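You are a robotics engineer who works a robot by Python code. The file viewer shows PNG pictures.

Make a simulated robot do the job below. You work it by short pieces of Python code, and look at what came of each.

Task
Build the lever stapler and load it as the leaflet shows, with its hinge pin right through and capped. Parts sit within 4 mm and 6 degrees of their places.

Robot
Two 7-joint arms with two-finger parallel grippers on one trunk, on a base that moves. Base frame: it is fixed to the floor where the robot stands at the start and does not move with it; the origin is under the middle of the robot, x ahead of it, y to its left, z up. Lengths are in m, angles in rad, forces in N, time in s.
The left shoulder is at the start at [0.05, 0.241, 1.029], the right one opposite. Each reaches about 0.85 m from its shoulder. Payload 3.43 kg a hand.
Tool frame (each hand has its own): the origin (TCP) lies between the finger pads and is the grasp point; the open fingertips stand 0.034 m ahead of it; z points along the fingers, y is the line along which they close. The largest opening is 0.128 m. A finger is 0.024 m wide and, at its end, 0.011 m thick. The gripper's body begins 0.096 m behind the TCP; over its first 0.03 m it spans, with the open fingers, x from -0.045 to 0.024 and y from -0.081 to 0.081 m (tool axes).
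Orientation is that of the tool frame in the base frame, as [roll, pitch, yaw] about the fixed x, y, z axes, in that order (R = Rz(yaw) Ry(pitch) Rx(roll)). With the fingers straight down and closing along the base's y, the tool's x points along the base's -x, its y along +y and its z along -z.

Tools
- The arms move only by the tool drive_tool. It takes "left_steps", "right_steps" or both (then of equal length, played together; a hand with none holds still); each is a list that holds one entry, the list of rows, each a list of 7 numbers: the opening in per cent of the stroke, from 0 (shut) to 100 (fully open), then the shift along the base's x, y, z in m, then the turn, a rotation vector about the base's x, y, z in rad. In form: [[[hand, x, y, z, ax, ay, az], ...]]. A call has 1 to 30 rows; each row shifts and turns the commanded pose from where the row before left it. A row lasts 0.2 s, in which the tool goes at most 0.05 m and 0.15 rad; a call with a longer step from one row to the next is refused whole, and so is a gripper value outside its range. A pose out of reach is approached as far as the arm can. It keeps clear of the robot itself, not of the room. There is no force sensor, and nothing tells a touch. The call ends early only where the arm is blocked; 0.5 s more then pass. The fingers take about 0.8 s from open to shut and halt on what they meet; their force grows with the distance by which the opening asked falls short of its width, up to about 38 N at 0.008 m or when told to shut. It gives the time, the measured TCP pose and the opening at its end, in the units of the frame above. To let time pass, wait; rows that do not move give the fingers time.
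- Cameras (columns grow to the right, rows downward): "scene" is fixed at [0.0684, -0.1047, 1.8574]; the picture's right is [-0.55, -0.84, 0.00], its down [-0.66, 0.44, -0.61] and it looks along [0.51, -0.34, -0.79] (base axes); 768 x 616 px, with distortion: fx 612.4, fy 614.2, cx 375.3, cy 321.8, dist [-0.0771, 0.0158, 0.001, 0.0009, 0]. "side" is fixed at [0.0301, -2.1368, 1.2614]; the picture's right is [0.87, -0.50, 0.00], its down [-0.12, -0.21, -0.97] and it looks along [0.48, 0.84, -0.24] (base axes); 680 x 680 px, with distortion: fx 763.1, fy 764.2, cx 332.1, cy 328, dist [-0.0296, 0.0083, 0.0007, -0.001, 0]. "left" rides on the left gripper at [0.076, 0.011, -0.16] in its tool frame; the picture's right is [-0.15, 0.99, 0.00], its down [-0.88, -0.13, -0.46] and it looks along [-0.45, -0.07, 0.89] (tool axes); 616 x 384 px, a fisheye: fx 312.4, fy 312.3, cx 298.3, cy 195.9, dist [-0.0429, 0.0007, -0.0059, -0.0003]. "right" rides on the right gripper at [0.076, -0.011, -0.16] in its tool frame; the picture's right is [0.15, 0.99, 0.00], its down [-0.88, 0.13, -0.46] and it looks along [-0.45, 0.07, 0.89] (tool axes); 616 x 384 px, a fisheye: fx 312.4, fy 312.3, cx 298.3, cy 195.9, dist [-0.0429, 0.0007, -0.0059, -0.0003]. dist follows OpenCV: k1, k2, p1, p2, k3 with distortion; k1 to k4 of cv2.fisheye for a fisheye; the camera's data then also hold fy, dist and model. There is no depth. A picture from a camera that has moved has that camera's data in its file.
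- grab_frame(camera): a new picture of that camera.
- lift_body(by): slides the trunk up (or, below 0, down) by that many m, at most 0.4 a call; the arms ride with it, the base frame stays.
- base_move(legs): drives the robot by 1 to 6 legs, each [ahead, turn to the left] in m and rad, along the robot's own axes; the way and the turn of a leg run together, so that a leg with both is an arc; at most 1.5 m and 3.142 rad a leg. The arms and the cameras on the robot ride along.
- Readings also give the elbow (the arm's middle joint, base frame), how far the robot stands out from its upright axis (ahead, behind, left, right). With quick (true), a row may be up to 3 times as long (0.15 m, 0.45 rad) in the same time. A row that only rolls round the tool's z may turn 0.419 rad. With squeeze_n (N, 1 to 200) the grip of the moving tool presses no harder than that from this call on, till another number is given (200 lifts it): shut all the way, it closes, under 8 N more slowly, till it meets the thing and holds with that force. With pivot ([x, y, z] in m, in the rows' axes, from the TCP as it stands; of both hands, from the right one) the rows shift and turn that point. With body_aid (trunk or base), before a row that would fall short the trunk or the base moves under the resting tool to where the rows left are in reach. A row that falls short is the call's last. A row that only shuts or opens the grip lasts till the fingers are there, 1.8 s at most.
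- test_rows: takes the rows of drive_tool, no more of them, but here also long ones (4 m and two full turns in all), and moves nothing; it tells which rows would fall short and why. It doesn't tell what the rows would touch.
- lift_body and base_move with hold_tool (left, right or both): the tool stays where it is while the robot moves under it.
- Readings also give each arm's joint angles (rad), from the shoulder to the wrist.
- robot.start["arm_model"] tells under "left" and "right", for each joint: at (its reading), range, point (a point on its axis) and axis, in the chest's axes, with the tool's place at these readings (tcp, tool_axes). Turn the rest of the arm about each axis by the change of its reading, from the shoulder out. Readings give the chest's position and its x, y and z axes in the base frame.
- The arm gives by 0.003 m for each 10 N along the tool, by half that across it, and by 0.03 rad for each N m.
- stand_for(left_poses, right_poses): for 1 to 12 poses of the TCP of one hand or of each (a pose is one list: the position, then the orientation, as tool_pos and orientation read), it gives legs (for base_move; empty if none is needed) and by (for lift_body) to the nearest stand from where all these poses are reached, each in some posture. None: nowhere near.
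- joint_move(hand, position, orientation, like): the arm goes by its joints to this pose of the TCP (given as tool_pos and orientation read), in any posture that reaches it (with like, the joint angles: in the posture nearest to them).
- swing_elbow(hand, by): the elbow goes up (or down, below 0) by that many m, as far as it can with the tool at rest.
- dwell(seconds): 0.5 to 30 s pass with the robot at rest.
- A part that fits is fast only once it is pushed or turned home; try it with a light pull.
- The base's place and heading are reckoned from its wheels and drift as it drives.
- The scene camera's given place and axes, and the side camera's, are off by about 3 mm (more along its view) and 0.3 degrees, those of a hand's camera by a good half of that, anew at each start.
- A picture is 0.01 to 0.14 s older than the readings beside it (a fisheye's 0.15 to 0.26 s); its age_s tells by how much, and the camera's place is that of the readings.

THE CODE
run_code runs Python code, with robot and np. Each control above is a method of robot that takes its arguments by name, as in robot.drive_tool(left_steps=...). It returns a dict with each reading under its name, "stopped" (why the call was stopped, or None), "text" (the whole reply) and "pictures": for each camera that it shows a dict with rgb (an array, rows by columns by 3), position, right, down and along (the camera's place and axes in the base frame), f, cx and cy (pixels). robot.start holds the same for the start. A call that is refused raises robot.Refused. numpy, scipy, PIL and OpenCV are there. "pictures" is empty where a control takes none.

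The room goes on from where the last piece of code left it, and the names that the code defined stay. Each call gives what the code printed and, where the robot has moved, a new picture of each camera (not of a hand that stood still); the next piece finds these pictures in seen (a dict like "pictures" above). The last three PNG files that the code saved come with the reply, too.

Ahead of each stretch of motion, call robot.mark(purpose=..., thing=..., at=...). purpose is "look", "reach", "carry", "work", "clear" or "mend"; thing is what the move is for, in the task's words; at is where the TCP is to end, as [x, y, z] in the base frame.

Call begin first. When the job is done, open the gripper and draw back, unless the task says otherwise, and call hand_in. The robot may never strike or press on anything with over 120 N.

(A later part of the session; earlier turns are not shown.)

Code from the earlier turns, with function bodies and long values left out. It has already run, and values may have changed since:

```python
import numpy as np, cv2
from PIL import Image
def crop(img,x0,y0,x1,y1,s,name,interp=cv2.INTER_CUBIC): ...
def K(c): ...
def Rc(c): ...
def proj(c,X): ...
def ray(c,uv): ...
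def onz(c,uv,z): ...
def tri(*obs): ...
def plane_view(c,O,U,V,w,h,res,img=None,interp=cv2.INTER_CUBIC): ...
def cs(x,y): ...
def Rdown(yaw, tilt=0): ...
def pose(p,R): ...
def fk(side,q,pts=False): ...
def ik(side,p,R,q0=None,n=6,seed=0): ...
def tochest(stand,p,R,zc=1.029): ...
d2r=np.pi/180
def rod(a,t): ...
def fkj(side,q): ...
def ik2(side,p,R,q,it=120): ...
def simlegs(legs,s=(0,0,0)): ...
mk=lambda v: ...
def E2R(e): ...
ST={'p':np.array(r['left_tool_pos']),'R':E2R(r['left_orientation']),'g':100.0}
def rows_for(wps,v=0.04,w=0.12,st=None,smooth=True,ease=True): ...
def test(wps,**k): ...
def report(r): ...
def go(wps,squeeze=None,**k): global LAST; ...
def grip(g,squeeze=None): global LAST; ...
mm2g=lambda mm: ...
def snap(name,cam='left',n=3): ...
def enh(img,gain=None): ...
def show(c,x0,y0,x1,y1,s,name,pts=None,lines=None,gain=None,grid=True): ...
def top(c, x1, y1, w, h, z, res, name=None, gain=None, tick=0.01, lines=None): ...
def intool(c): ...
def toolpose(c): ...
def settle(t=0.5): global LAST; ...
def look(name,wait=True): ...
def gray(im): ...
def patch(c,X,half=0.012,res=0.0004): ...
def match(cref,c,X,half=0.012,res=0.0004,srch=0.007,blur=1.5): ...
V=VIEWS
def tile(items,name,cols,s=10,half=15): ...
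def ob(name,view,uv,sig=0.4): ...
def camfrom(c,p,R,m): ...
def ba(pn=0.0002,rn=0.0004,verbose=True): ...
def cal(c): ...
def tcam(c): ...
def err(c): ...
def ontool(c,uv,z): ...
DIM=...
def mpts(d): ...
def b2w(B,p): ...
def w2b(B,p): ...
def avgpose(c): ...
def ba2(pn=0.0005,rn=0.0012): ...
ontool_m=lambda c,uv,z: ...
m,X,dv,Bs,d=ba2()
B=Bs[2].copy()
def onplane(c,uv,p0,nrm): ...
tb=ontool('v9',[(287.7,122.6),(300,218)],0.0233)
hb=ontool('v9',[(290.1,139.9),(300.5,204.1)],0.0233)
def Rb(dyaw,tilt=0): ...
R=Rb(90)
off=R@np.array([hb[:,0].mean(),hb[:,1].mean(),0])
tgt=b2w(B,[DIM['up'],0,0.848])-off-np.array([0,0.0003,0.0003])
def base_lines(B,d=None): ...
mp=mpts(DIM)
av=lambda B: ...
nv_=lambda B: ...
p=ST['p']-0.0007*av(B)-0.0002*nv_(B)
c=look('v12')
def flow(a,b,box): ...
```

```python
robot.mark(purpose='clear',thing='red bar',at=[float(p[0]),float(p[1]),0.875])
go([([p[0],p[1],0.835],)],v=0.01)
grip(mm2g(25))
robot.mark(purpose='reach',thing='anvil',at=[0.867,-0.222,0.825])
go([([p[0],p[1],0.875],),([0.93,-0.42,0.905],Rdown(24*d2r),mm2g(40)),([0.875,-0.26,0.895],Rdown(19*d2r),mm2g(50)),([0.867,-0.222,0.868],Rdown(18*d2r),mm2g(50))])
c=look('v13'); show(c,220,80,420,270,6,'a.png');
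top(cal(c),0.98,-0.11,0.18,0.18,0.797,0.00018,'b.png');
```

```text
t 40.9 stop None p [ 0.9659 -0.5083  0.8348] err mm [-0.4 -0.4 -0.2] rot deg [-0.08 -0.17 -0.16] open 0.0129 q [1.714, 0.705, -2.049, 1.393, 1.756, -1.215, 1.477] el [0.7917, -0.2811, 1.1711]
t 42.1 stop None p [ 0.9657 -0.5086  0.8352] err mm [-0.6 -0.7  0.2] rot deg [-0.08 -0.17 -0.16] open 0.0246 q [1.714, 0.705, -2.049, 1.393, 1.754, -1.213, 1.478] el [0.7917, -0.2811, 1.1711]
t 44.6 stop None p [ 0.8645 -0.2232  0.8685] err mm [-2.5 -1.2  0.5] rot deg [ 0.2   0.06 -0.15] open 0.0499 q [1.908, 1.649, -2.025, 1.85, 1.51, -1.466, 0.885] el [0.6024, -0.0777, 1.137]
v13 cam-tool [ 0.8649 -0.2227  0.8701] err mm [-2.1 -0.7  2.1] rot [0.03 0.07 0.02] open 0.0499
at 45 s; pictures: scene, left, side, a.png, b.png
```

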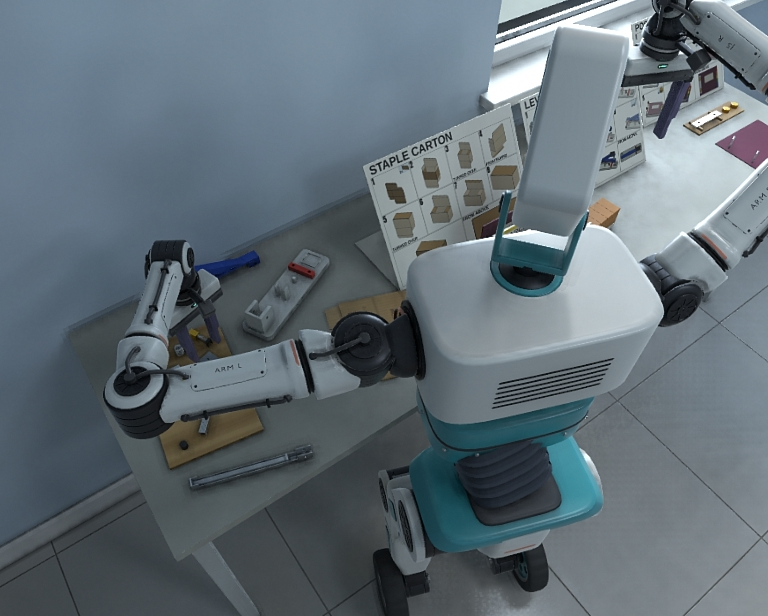

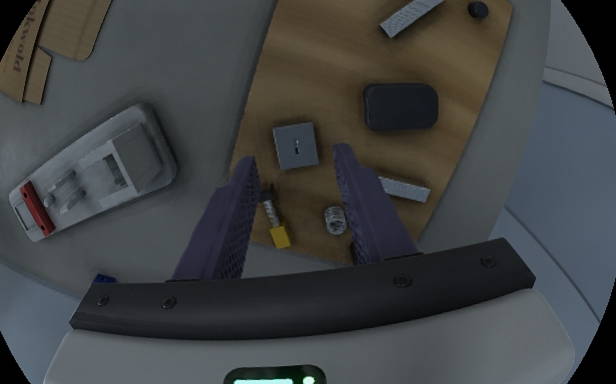

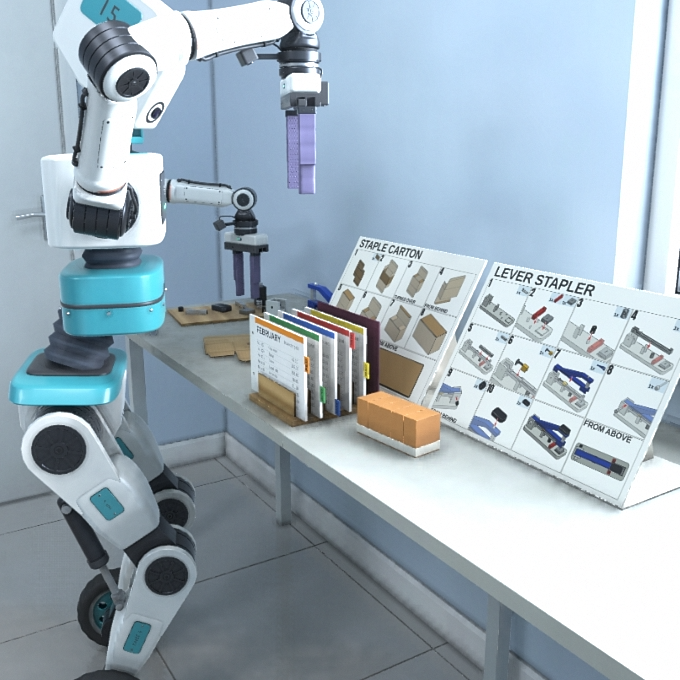

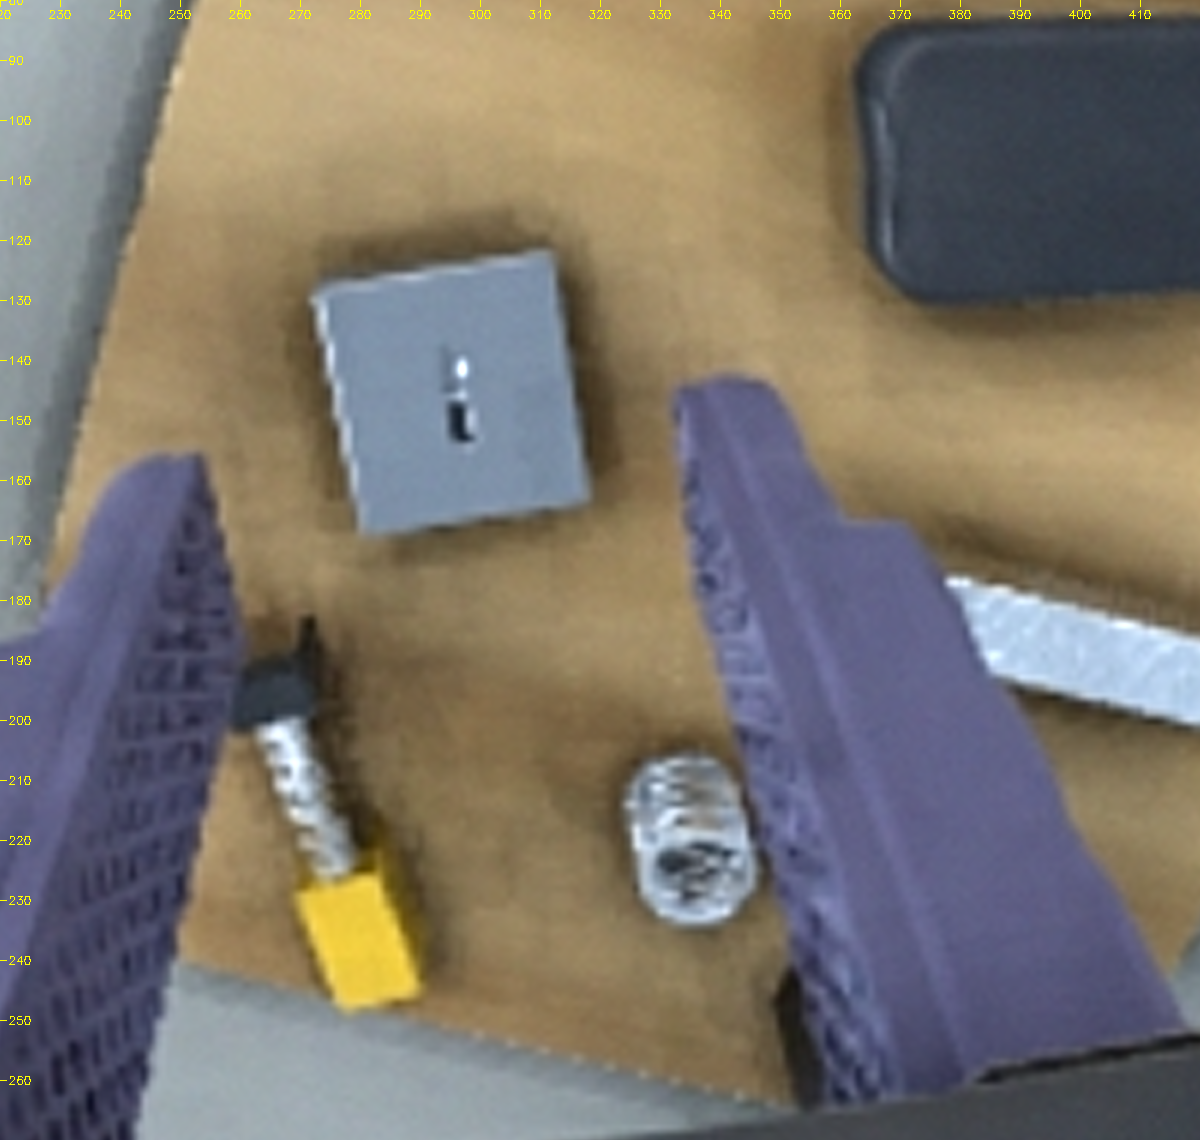

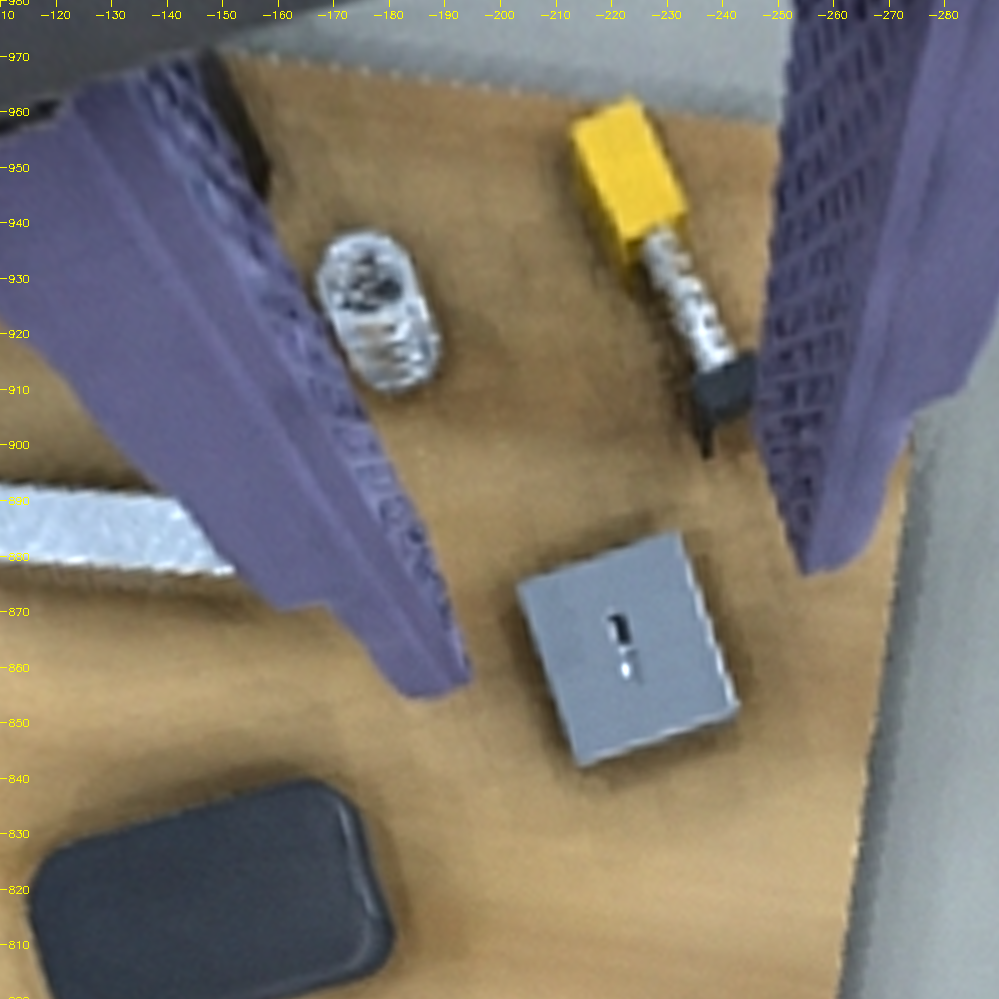

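```python
an=np.array([[0.875,-0.203,0.797],[0.884,-0.232,0.797],[0.8525,-0.243,0.797],[0.842,-0.214,0.797]])
ims=[]
for k in ['v7','v9','v10','v1']:
    cc=cal(k); u,v=proj(cc,an.mean(0))[0].astype(int)
    ims.append(show(cc,u-28,v-28,u+28,v+28,10,'a.png',pts=an))
Image.fromarray(np.vstack([np.hstack(ims[:2]),np.hstack(ims[2:])])).save('a.png')
show(c,260,110,330,180,12,'b.png');
```

```text
at 45 s; pictures: a.png, b.png
```

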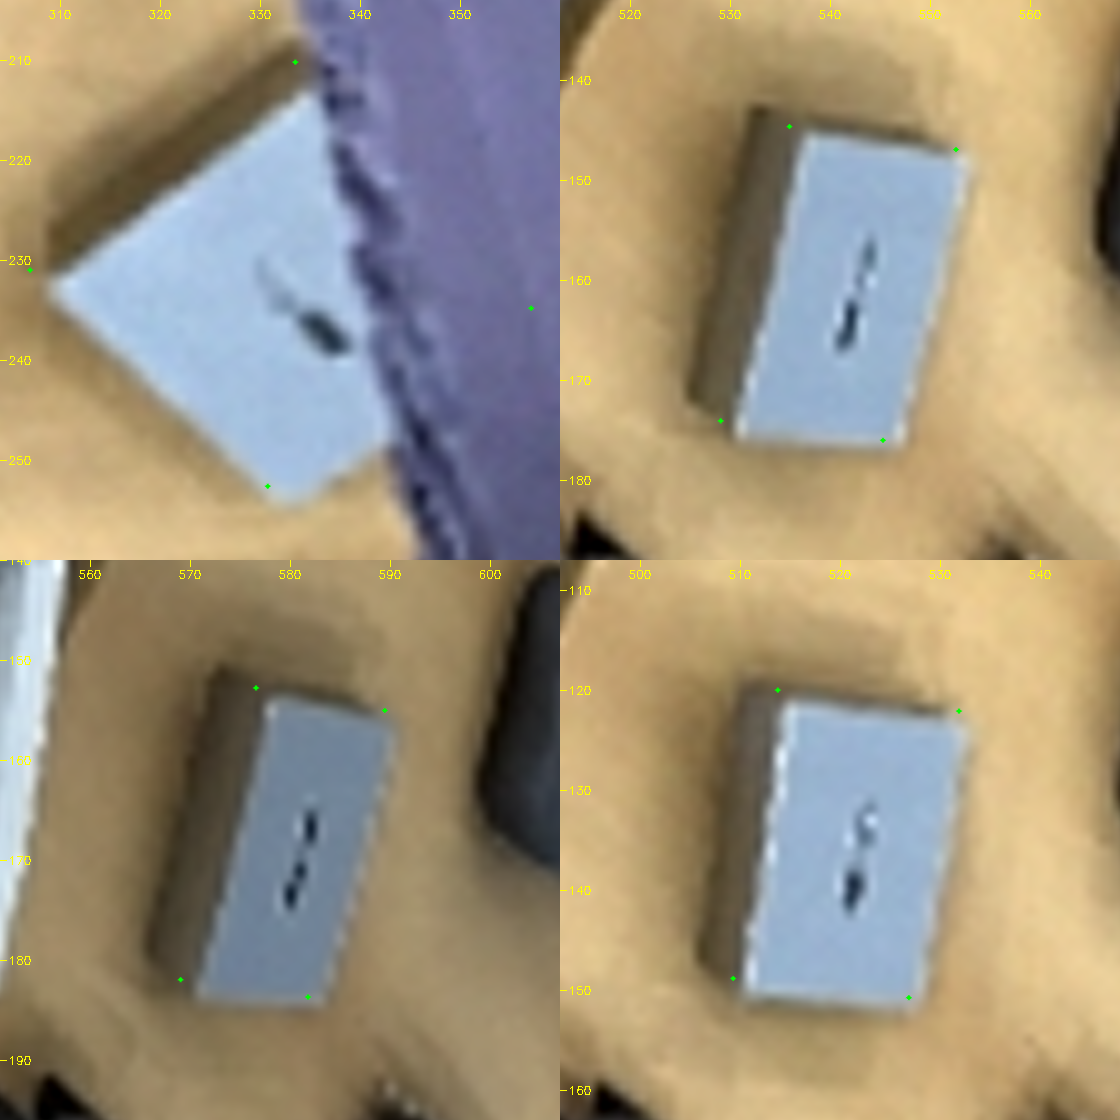

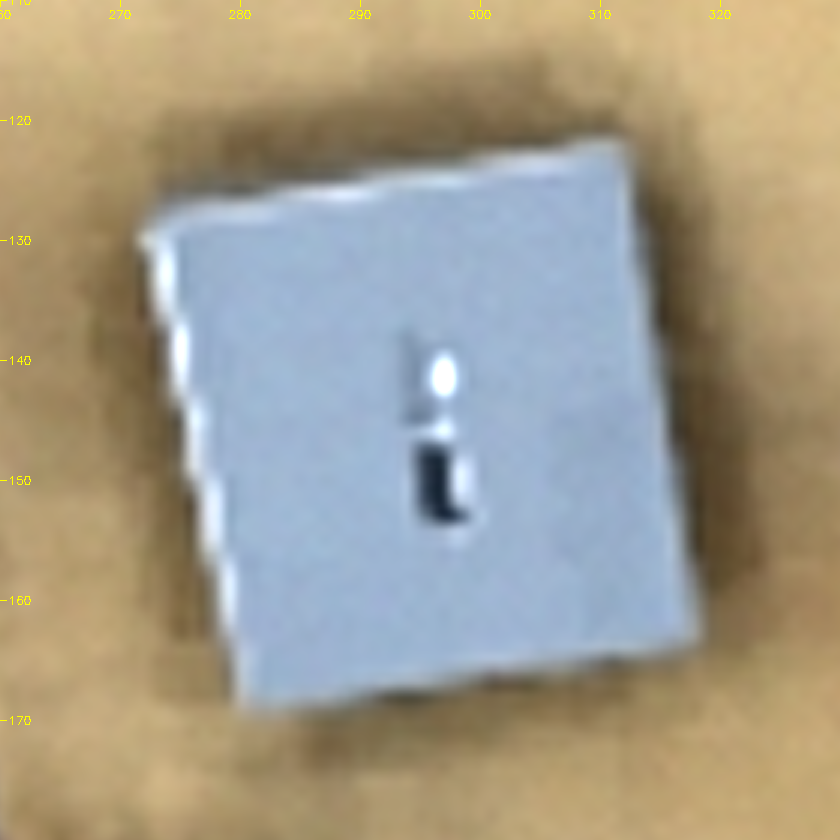

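```python
a13=[(271.8,128.5),(312.3,121.8),(318.6,163.6),(280.2,169.3)]; a9=[(537.2,145.2),(554,147.6),(547.3,177),(530.3,175.8)]
A=np.array([tri((cal('v13'),a),(cal('v9'),b))[0] for a,b in zip(a13,a9)]); print(A)
print('bottom',onplane(cal('v9'),[(532.2,142.5),(525.5,172)],A[0],np.cross(A[3]-A[0],[0,0,1])))
A=onz(cal('v13'),a13,0.7985); ctr=A.mean(0); dl=(A[3]+A[2]-A[0]-A[1])/2; hd=np.arctan2(dl[1],dl[0]); print(ctr,hd/d2r,np.linalg.norm(dl),np.linalg.norm(A[1]-A[0]))
tgt=np.array([ctr[0],ctr[1],0.8262])-np.array([-0.001,-0.0003,0])
robot.mark(purpose='reach',thing='anvil',at=tgt.tolist())
go([(tgt+[0,0,0.018],Rdown(hd),mm2g(44)),(tgt,)],v=0.025)
grip(0)
c=look('v14'); show(c,240,110,360,230,9,'a.png');
```

```text
[[ 0.8521 -0.243   0.7991]
 [ 0.8417 -0.2139  0.7994]
 [ 0.8741 -0.2029  0.8003]
 [ 0.8843 -0.2317  0.7995]]
bottom [[ 0.8525 -0.2428  0.79  ]
 [ 0.8845 -0.2316  0.7901]]
[ 0.863  -0.2229  0.7985] 18.993393773497214 0.034163092308815105 0.030951553111802654
t 46.0 stop None p [ 0.8633 -0.2227  0.8242] err mm [-0.7 -0.1 -2. ] rot deg [ 0.12  0.1  -0.22] open 0.0436 q [1.819, 1.627, -2.086, 1.827, 1.487, -1.321, 0.908] el [0.6092, -0.0827, 1.1392]
t 47.1 stop None p [ 0.8638 -0.2231  0.8246] err mm [-0.2 -0.5 -1.6] rot deg [ 0.12  0.1  -0.22] open 0.0291 q [1.819, 1.623, -2.084, 1.827, 1.487, -1.321, 0.908] el [0.6068, -0.0821, 1.1394]
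v14 cam-tool [ 0.8623 -0.2223  0.8262] err mm [-1.7  0.3  0. ] rot [ 0.23  0.17 -0.1 ] open 0.0291
at 48 s; pictures: scene, left, side, a.png
```

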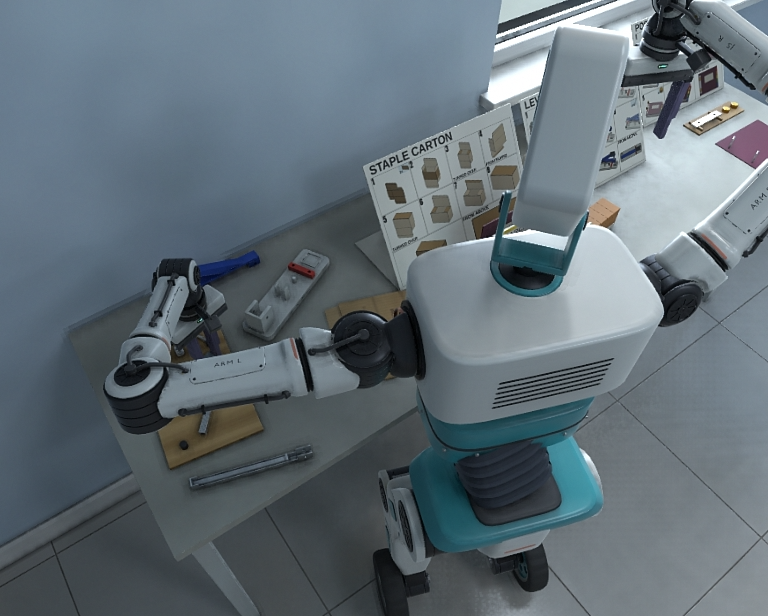

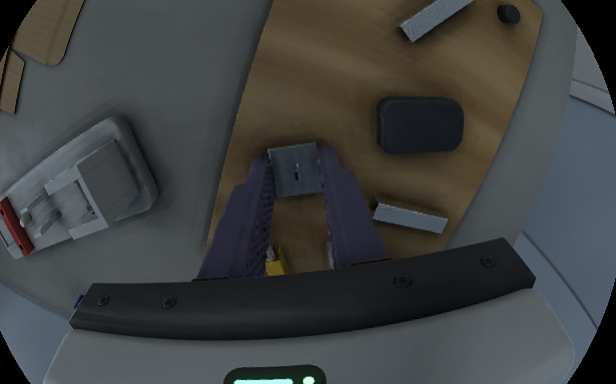

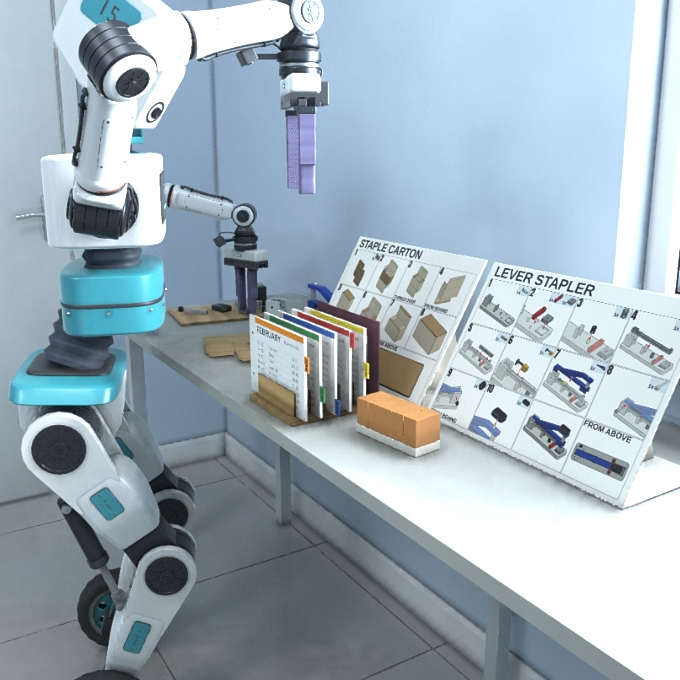

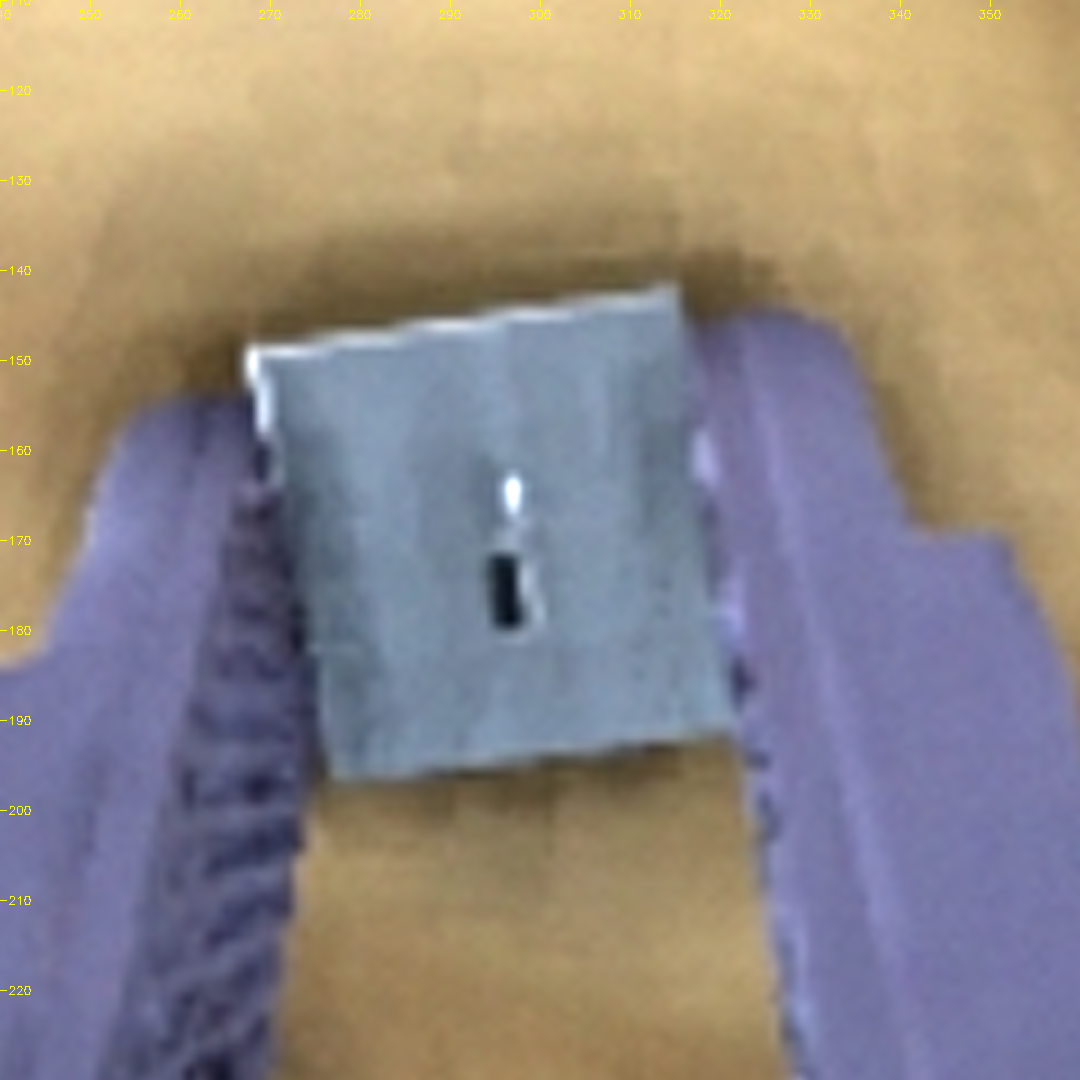

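```python
def btop(c,B,u0,u1,w0,w1,z,res=0.0001,name=None,tick=0.005,lines=None,gain=None):
    # rectified view in the stapler's frame: u to the right, w up
    a=av(B); n=nv_(B); O=b2w(B,[u0,w1,z])
    im=enh(plane_view(c,O,a,-n,u1-u0,w1-w0,res,c['f32']),gain).copy()
    for k in range(int(np.ceil(u0/tick)),int(np.floor(u1/tick))+1):
        x=int(round((k*tick-u0)/res)); cv2.line(im,(x,0),(x,8),(255,255,0),1); cv2.putText(im,'%g'%round(k*tick*1000,1),(x-10,20),0,0.38,(255,255,0),1)
    for k in range(int(np.ceil(w0/tick)),int(np.floor(w1/tick))+1):
        y=int(round((w1-k*tick)/res)); cv2.line(im,(0,y),(8,y),(255,255,0),1); cv2.putText(im,'%g'%round(k*tick*1000,1),(10,y+4),0,0.38,(255,255,0),1)
    for L in lines or []:
        cv2.polylines(im,[np.array([[(p[0]-u0)/res*16,(w1-p[1])/res*16] for p in L],np.int32)],False,(0,255,0),1,cv2.LINE_AA,4)
    if name: Image.fromarray(im).save(name)
    return im
rect=lambda u0,u1,w0,w1:[(u0,w0),(u1,w0),(u1,w1),(u0,w1),(u0,w0)]
AH=ontool('v14',[(267.3,148.8),(315.7,141.8),(322,191.3),(276.7,197.2)],0.0265); print(AH,AH.mean(0))
R=Rb(90); off=R@np.array([AH[:,0].mean(),AH[:,1].mean(),0])
tgt=b2w(B,[0.2134,0,0.846])-off
robot.mark(purpose='carry',thing='anvil',at=[float(tgt[0]),float(tgt[1]),0.835])
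go([(ST['p']+[0,0,0.04],),([0.885,-0.29,0.905],Rdown(21*d2r)),([0.95,-0.46,0.90],R),(tgt+[0,0,0.02],),(tgt,)])
c=look('v15')
ims=[btop(cal(k),B,0.175,0.25,-0.045,0.045,0.801,0.00015,lines=[rect(0.198,0.2288,-0.0175,0.0175)]) for k in ['v9','v10','v11']]
Image.fromarray(np.hstack(ims)).save('a.png')
btop(cal(c),B,0.15,0.26,-0.045,0.045,0.801,0.0001,'b.png',lines=[rect(0.198,0.2288,-0.0175,0.0175)]);
```

```text
[[ 0.0172 -0.015   0.0265]
 [ 0.0172  0.0153  0.0265]
 [-0.0171  0.0152  0.0265]
 [-0.017  -0.0151  0.0265]] [0.0001 0.0001 0.0265]
t 50.5 stop None p [ 0.9857 -0.5457  0.848 ] err mm [-2.4  0.8  2. ] rot deg [ 0.19 -0.03 -0.1 ] open 0.0291 q [1.646, 0.578, -1.943, 1.203, 1.752, -1.29, 1.44] el [0.8052, -0.3213, 1.1642]
v15 cam-tool [ 0.9879 -0.5457  0.8492] err mm [-0.2  0.8  3.2] rot [ 0.12 -0.03 -0.05] open 0.0291
at 51 s; pictures: scene, left, side, a.png, b.png
```

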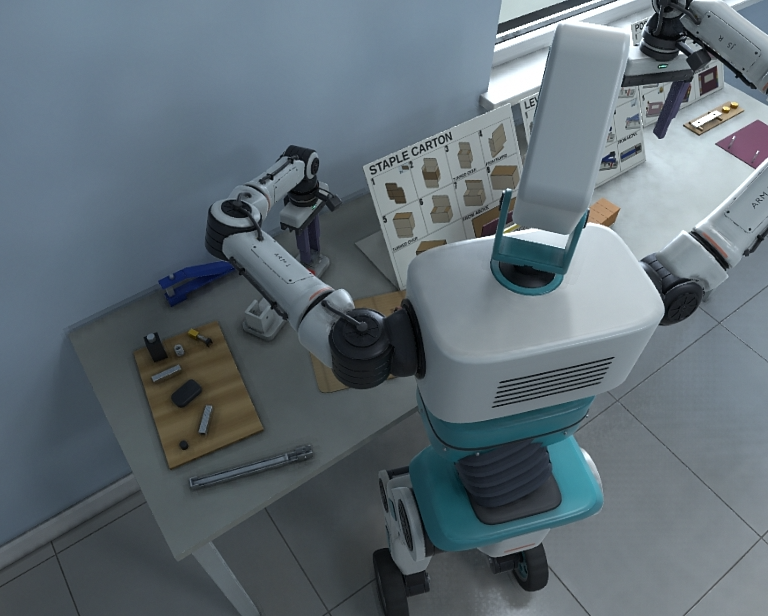

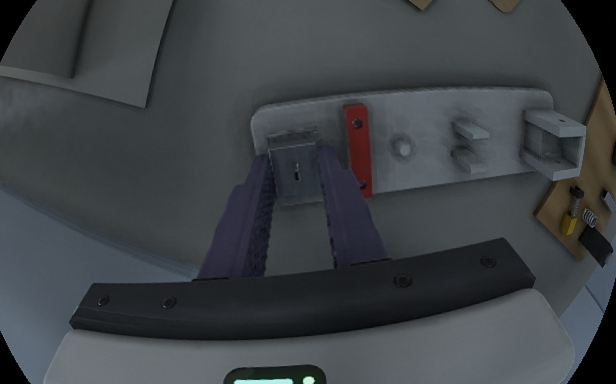

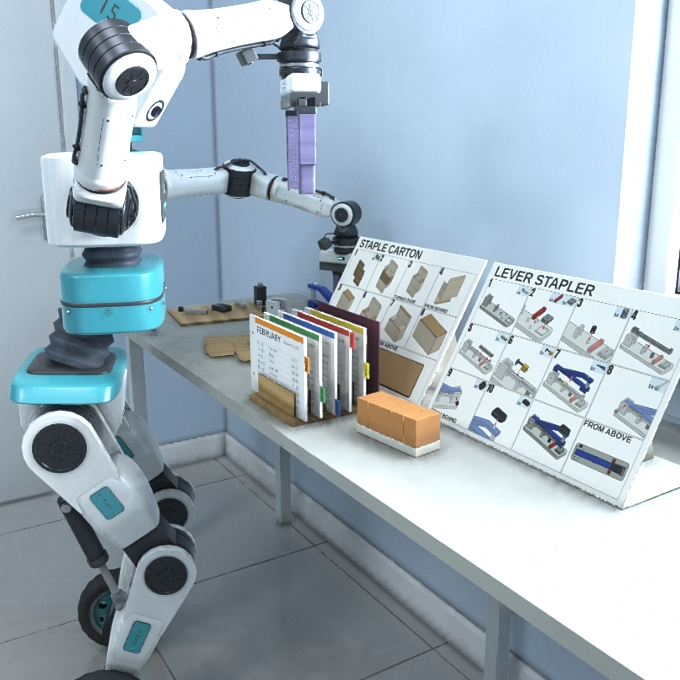

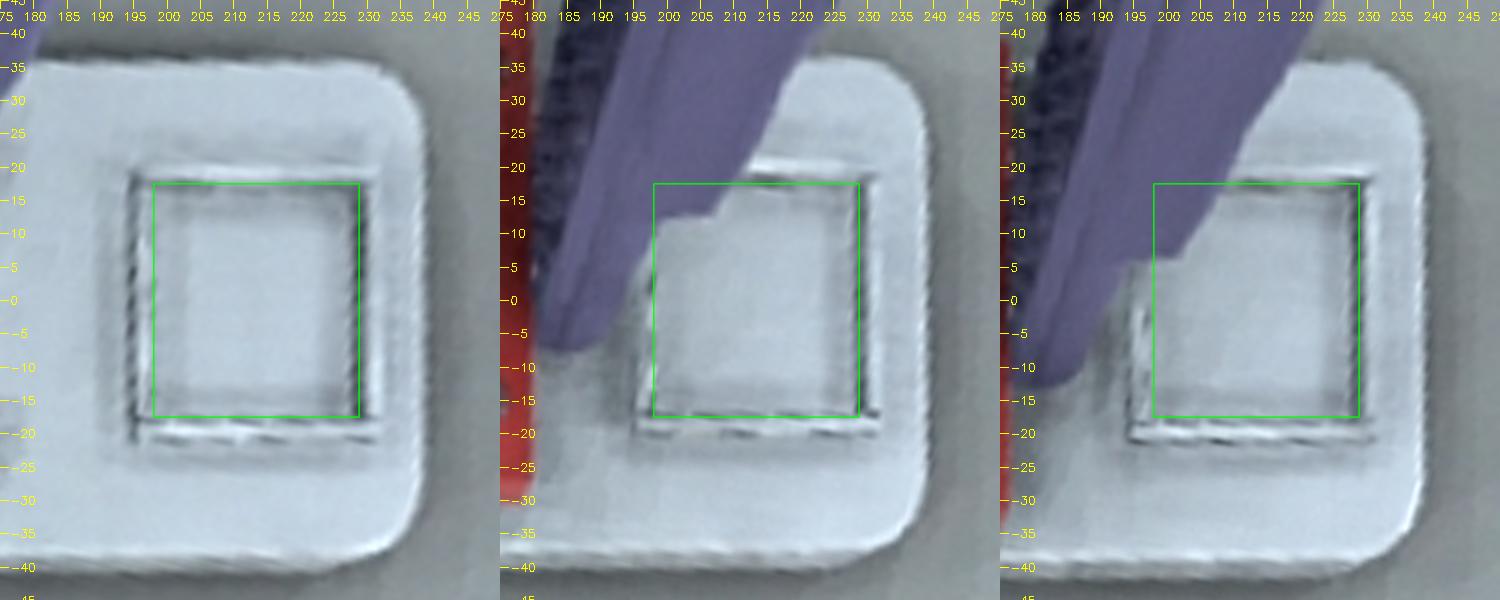

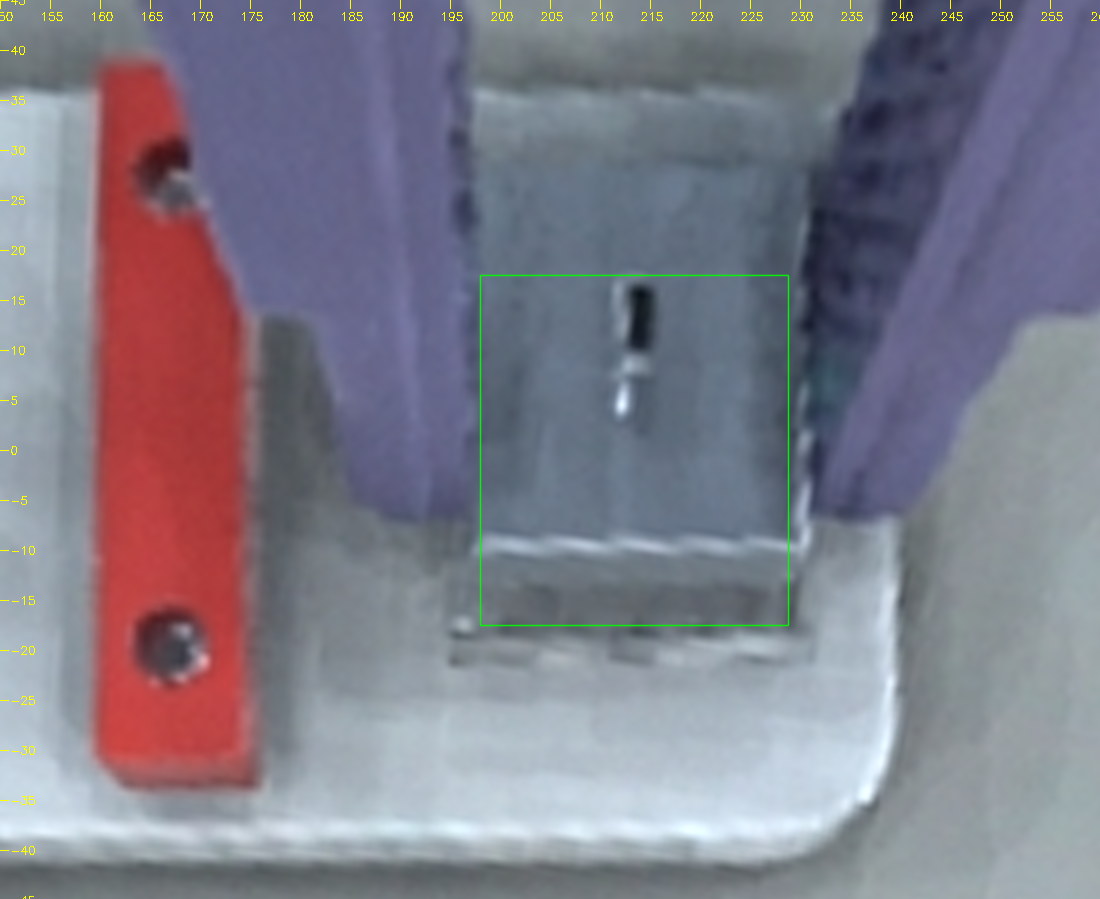

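```python
p=ST['p']+0.0006*av(B)-0.0002*nv_(B)
go([([p[0],p[1],0.842],),([p[0],p[1],0.8305],)],v=0.005,smooth=False)
c=look('v16')
btop(cal(c),B,0.15,0.26,-0.045,0.045,0.801,0.0001,'b.png',lines=[rect(0.198,0.2288,-0.0175,0.0175)]);
print(w2b(B,c['cp']),w2b(B,c['tp']))
```

```text
t 52.1 stop None p [ 0.9851 -0.5474  0.835 ] err mm [-3.1 -0.2  4.5] rot deg [ 0.29  0.02 -0.1 ] open 0.0291 q [1.618, 0.567, -1.941, 1.187, 1.742, -1.272, 1.436] el [0.8041, -0.3284, 1.1559]
v16 cam-tool [ 0.9873 -0.5452  0.8365] err mm [-1.  2.  6.] rot [ 0.22  0.06 -0.07] open 0.0291
[ 0.2119 -0.0001  0.8365] [ 0.213 -0.003  0.835]
at 53 s; pictures: scene, left, side, b.png
```

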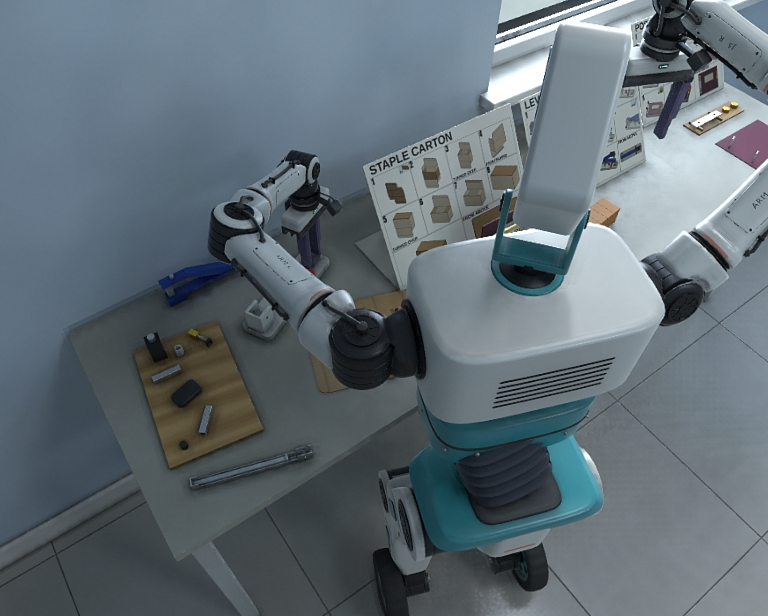

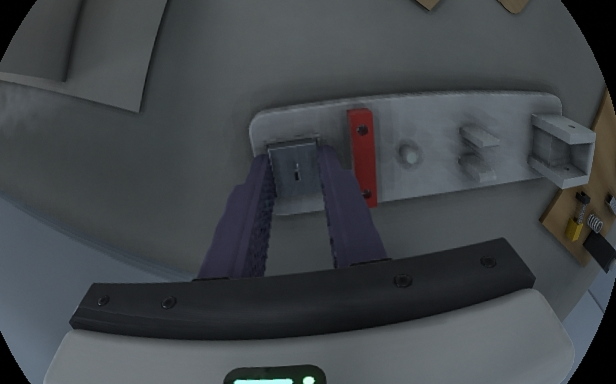

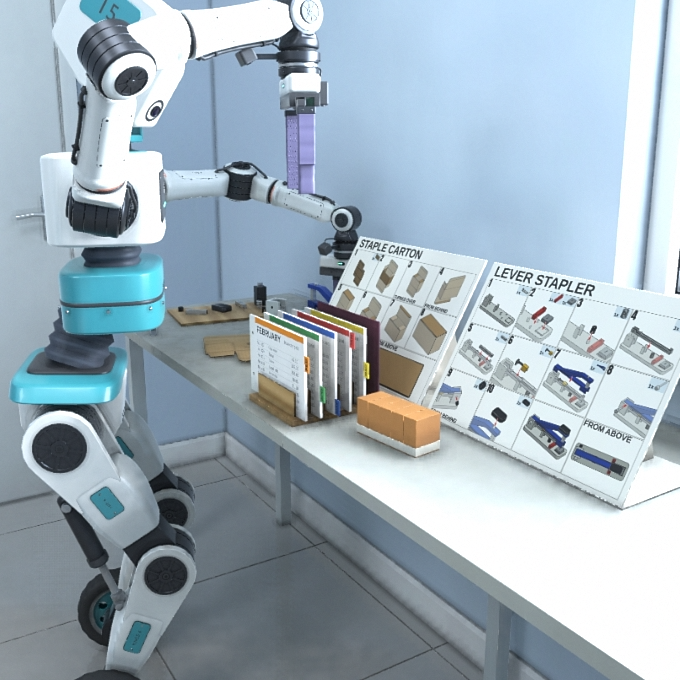

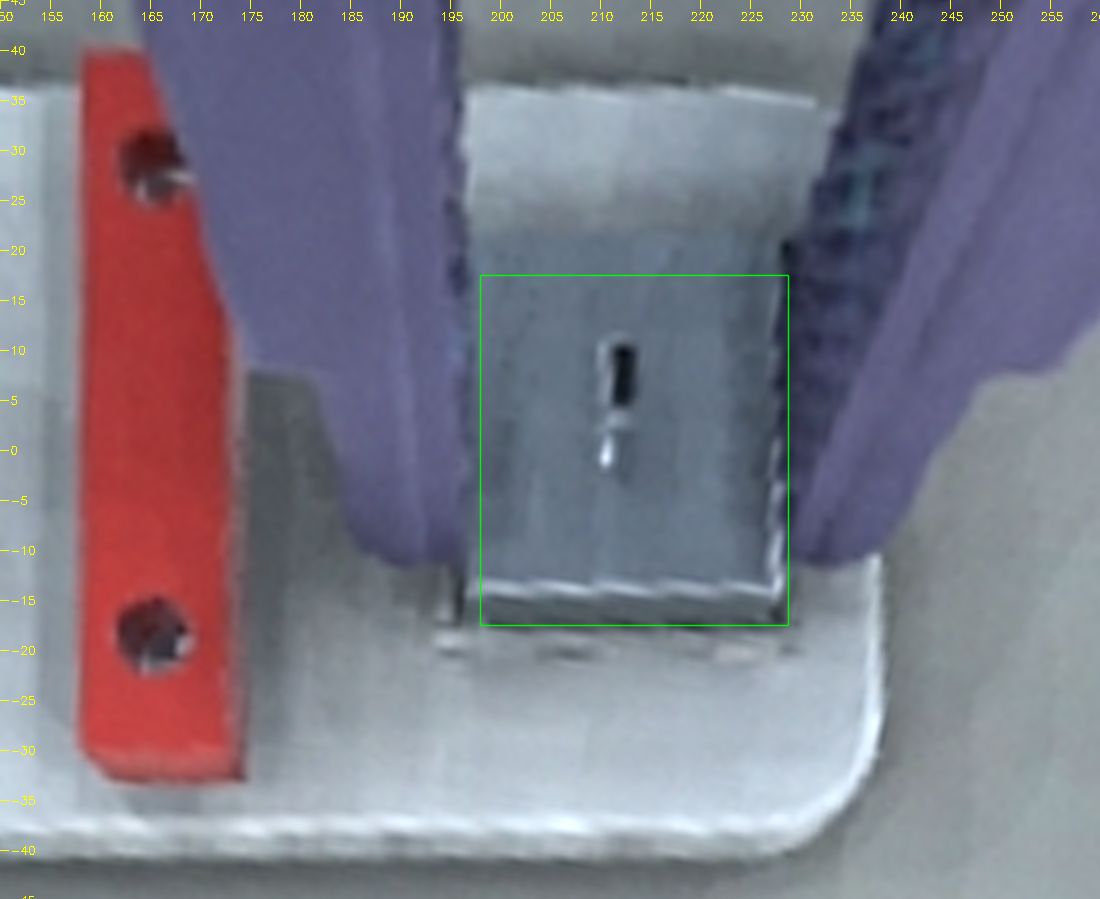

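```python
robot.mark(purpose='work',thing='anvil',at=[float(p[0]),float(p[1]),0.835])
go([([p[0],p[1],0.827],)],v=0.004)
robot.mark(purpose='clear',thing='anvil',at=[float(p[0]),float(p[1]),0.875])
go([([p[0],p[1],0.8335],)],v=0.01)
grip(mm2g(39))
sp=tri((cal('v13'),(336,226)),(cal('v9'),(535.5,213.5)))[0]; print(sp)
for k in ['v13','v14','v9','v10','v1']: print(k,proj(cal(k),[[0.923,-0.1795,0.789],[0.923,-0.1795,0.812]]).round(1).tolist())
ims=[]
for k in ['v13','v9','v10','v1']:
    cc=cal(k); u,v=proj(cc,[0.923,-0.1795,0.80])[0].astype(int)
    ims.append(show(cc,u-25,v-25,u+25,v+25,11,'a.png',pts=[[0.923,-0.1795,0.789],[0.923,-0.1795,0.812]]))
Image.fromarray(np.vstack([np.hstack(ims[:2]),np.hstack(ims[2:])])).save('a.png')
ims=[]
for k in ['v13','v9','v10','v1']:
    ims.append(top(cal(k),0.99,-0.08,0.19,0.14,0.789,0.0003))
Image.fromarray(np.vstack([np.hstack(ims[:2]),np.hstack(ims[2:])])).save('b.png')
```

```text
t 53.1 stop None p [ 0.9852 -0.5476  0.835 ] err mm [-3.  -0.4  8. ] rot deg [ 0.29  0.02 -0.1 ] open 0.0291 q [1.616, 0.565, -1.937, 1.182, 1.742, -1.274, 1.435] el [0.8051, -0.3261, 1.1572]
t 53.8 stop None p [ 0.9854 -0.5478  0.835 ] err mm [-2.8 -0.6  1.5] rot deg [ 0.19 -0.03 -0.1 ] open 0.0291 q [1.625, 0.565, -1.957, 1.189, 1.752, -1.262, 1.436] el [0.8045, -0.3271, 1.1604]
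t 54.5 stop None p [ 0.9863 -0.5471  0.8339] err mm [-1.9  0.1  0.4] rot deg [ 0.29  0.02 -0.1 ] open 0.039 q [1.623, 0.564, -1.958, 1.189, 1.751, -1.258, 1.438] el [0.8053, -0.3285, 1.1576]
[ 0.9239 -0.1783  0.7969]
v13 [[332.9, 214.4], [335.6, 228.4]]
v14 [[335.6, 246.2], [339.0, 264.9]]
v9 [[532.2, 213.7], [542.3, 223.5]]
v10 [[567.0, 220.8], [577.2, 230.8]]
v1 [[517.6, 188.9], [527.5, 197.4]]
at 55 s; pictures: scene, left, side, a.png, b.png
```

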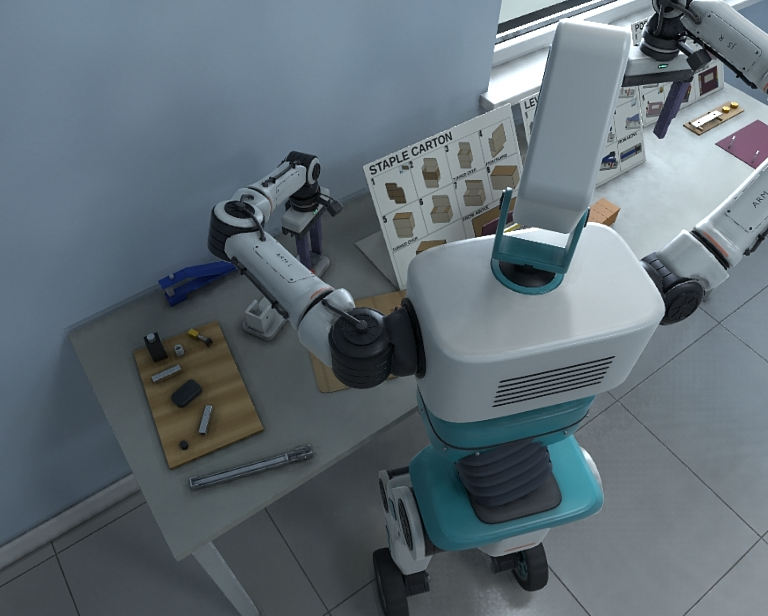

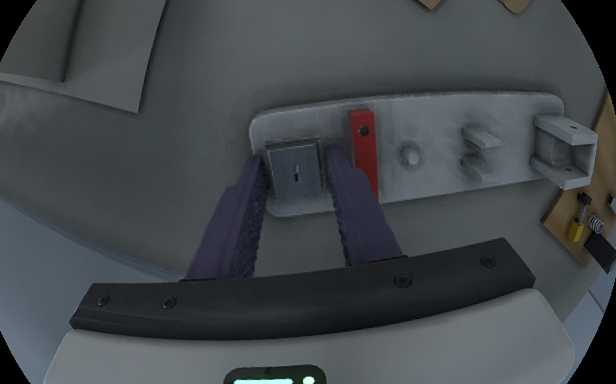

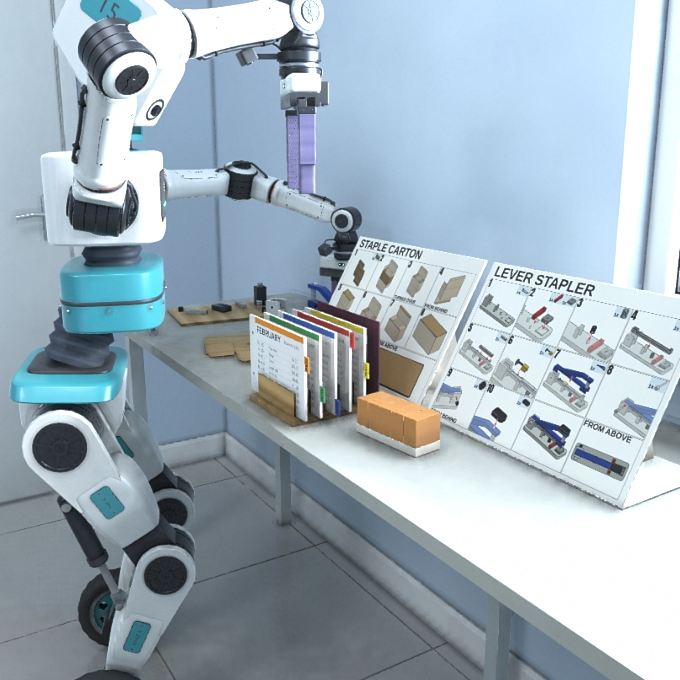

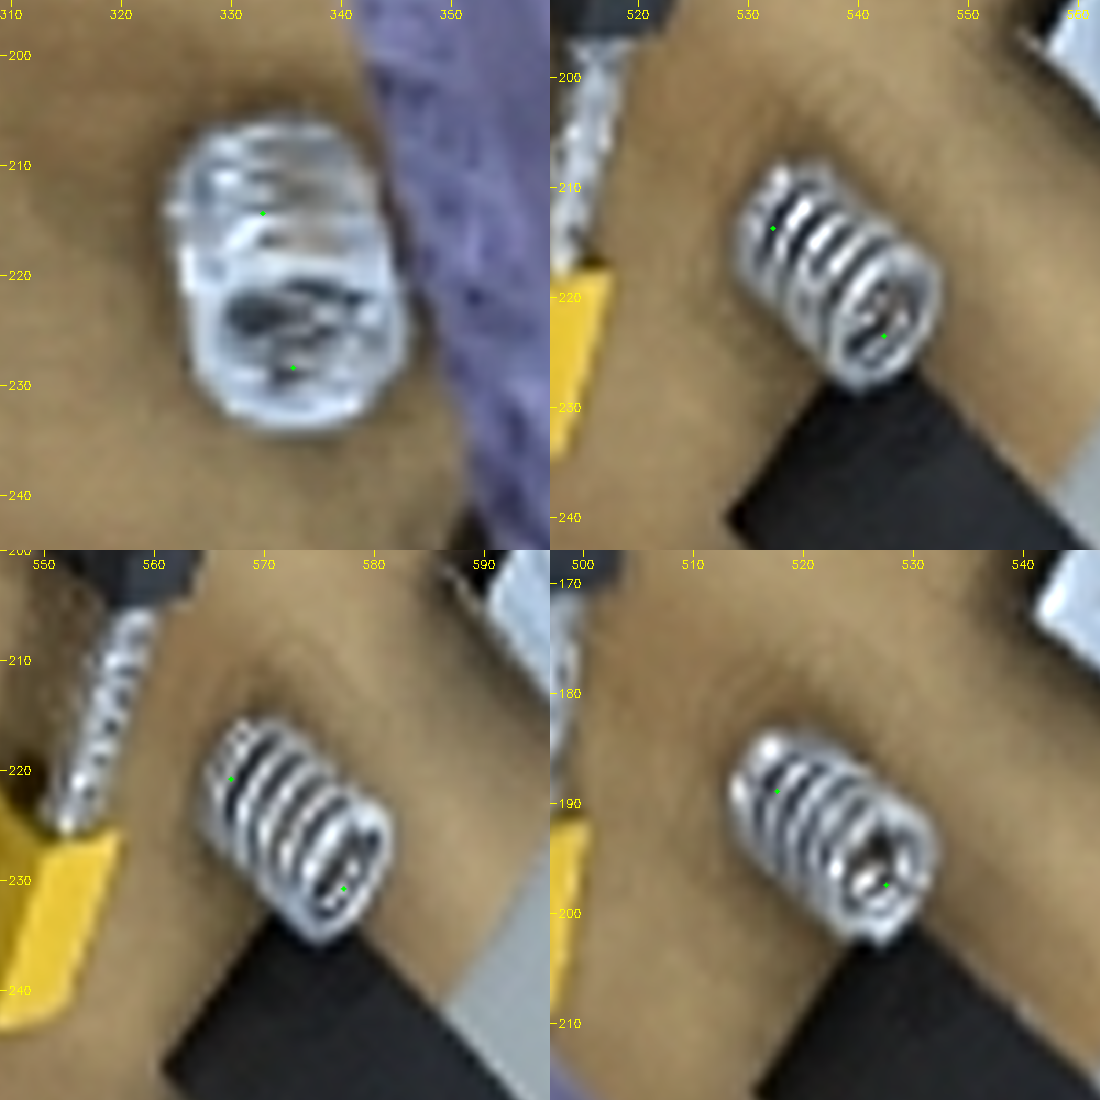

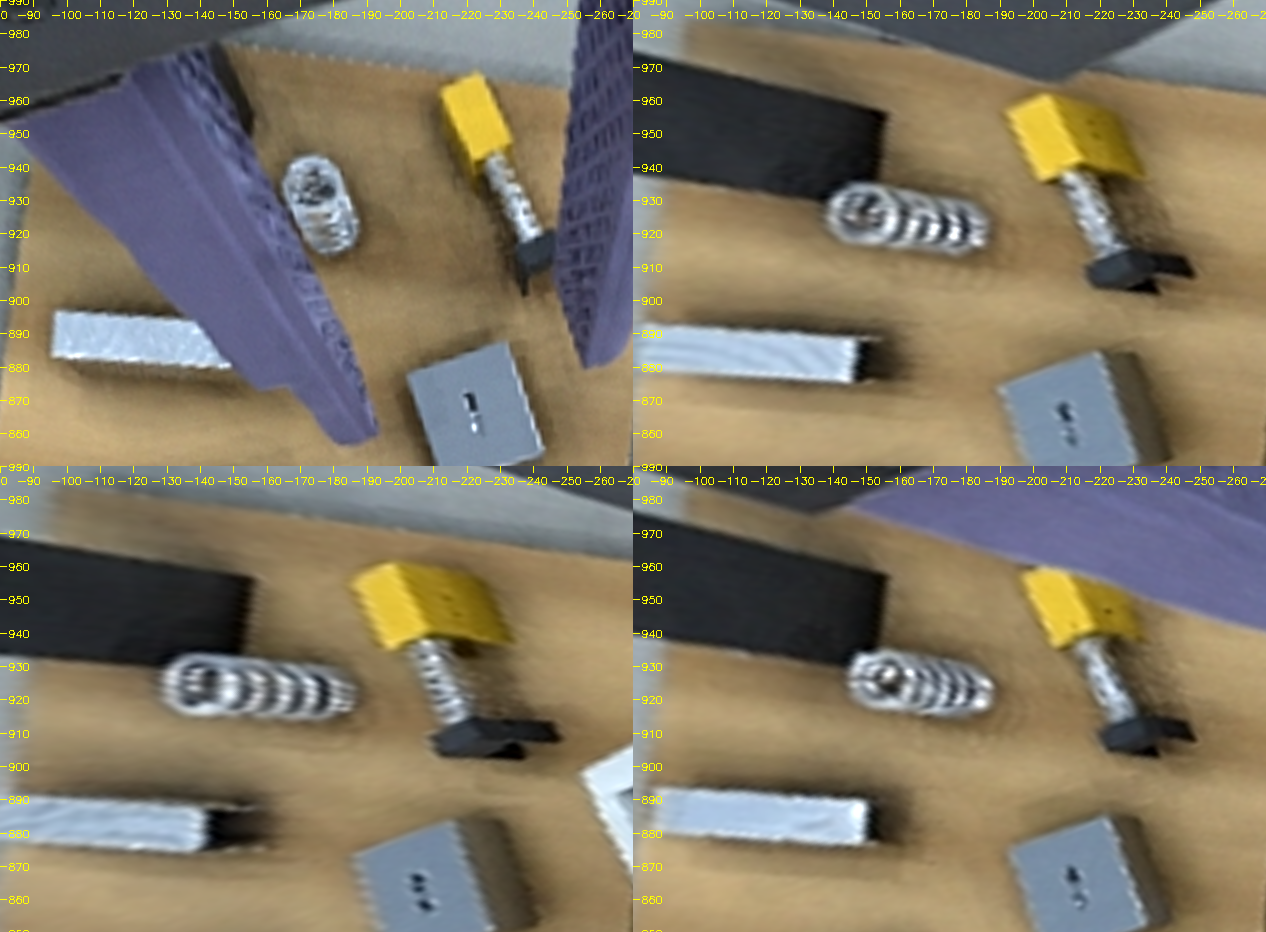

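```python
print(tri((cal('v13'),(336.1,226.2)),(cal('v9'),(542,221.7)),(cal('v10'),(577,228.5))))
robot.mark(purpose='reach',thing='spring',at=[0.922,-0.178,0.83])
go([([p[0],p[1],0.875],),([0.96,-0.44,0.905],Rdown(32*d2r),mm2g(36)),([0.92,-0.22,0.905],Rdown(45*d2r),mm2g(30)),([0.921,-0.179,0.862],Rdown(45*d2r),mm2g(30))])
c=look('v17'); show(c,220,80,420,270,6,'a.png');
top(cal(c),0.99,-0.11,0.15,0.14,0.8095,0.00015,'b.png');
```

```text
(array([ 0.9216, -0.1793,  0.8099]), [array([-0.1, -0.5]), array([ 0.1, -0. ]), array([-0.1,  0.4])])
t 57.4 stop None p [ 0.9212 -0.1773  0.8612] err mm [ 0.2  1.7 -0.8] rot deg [-0.02  0.23 -0.39] open 0.03 q [1.803, 1.522, -1.991, 1.515, 1.595, -1.388, 1.129] el [0.6357, -0.0951, 1.15]
v17 cam-tool [ 0.9209 -0.1763  0.8613] err mm [-0.1  2.7 -0.7] rot [ 0.08  0.11 -0.32] open 0.03
at 58 s; pictures: scene, left, side, a.png, b.png
```

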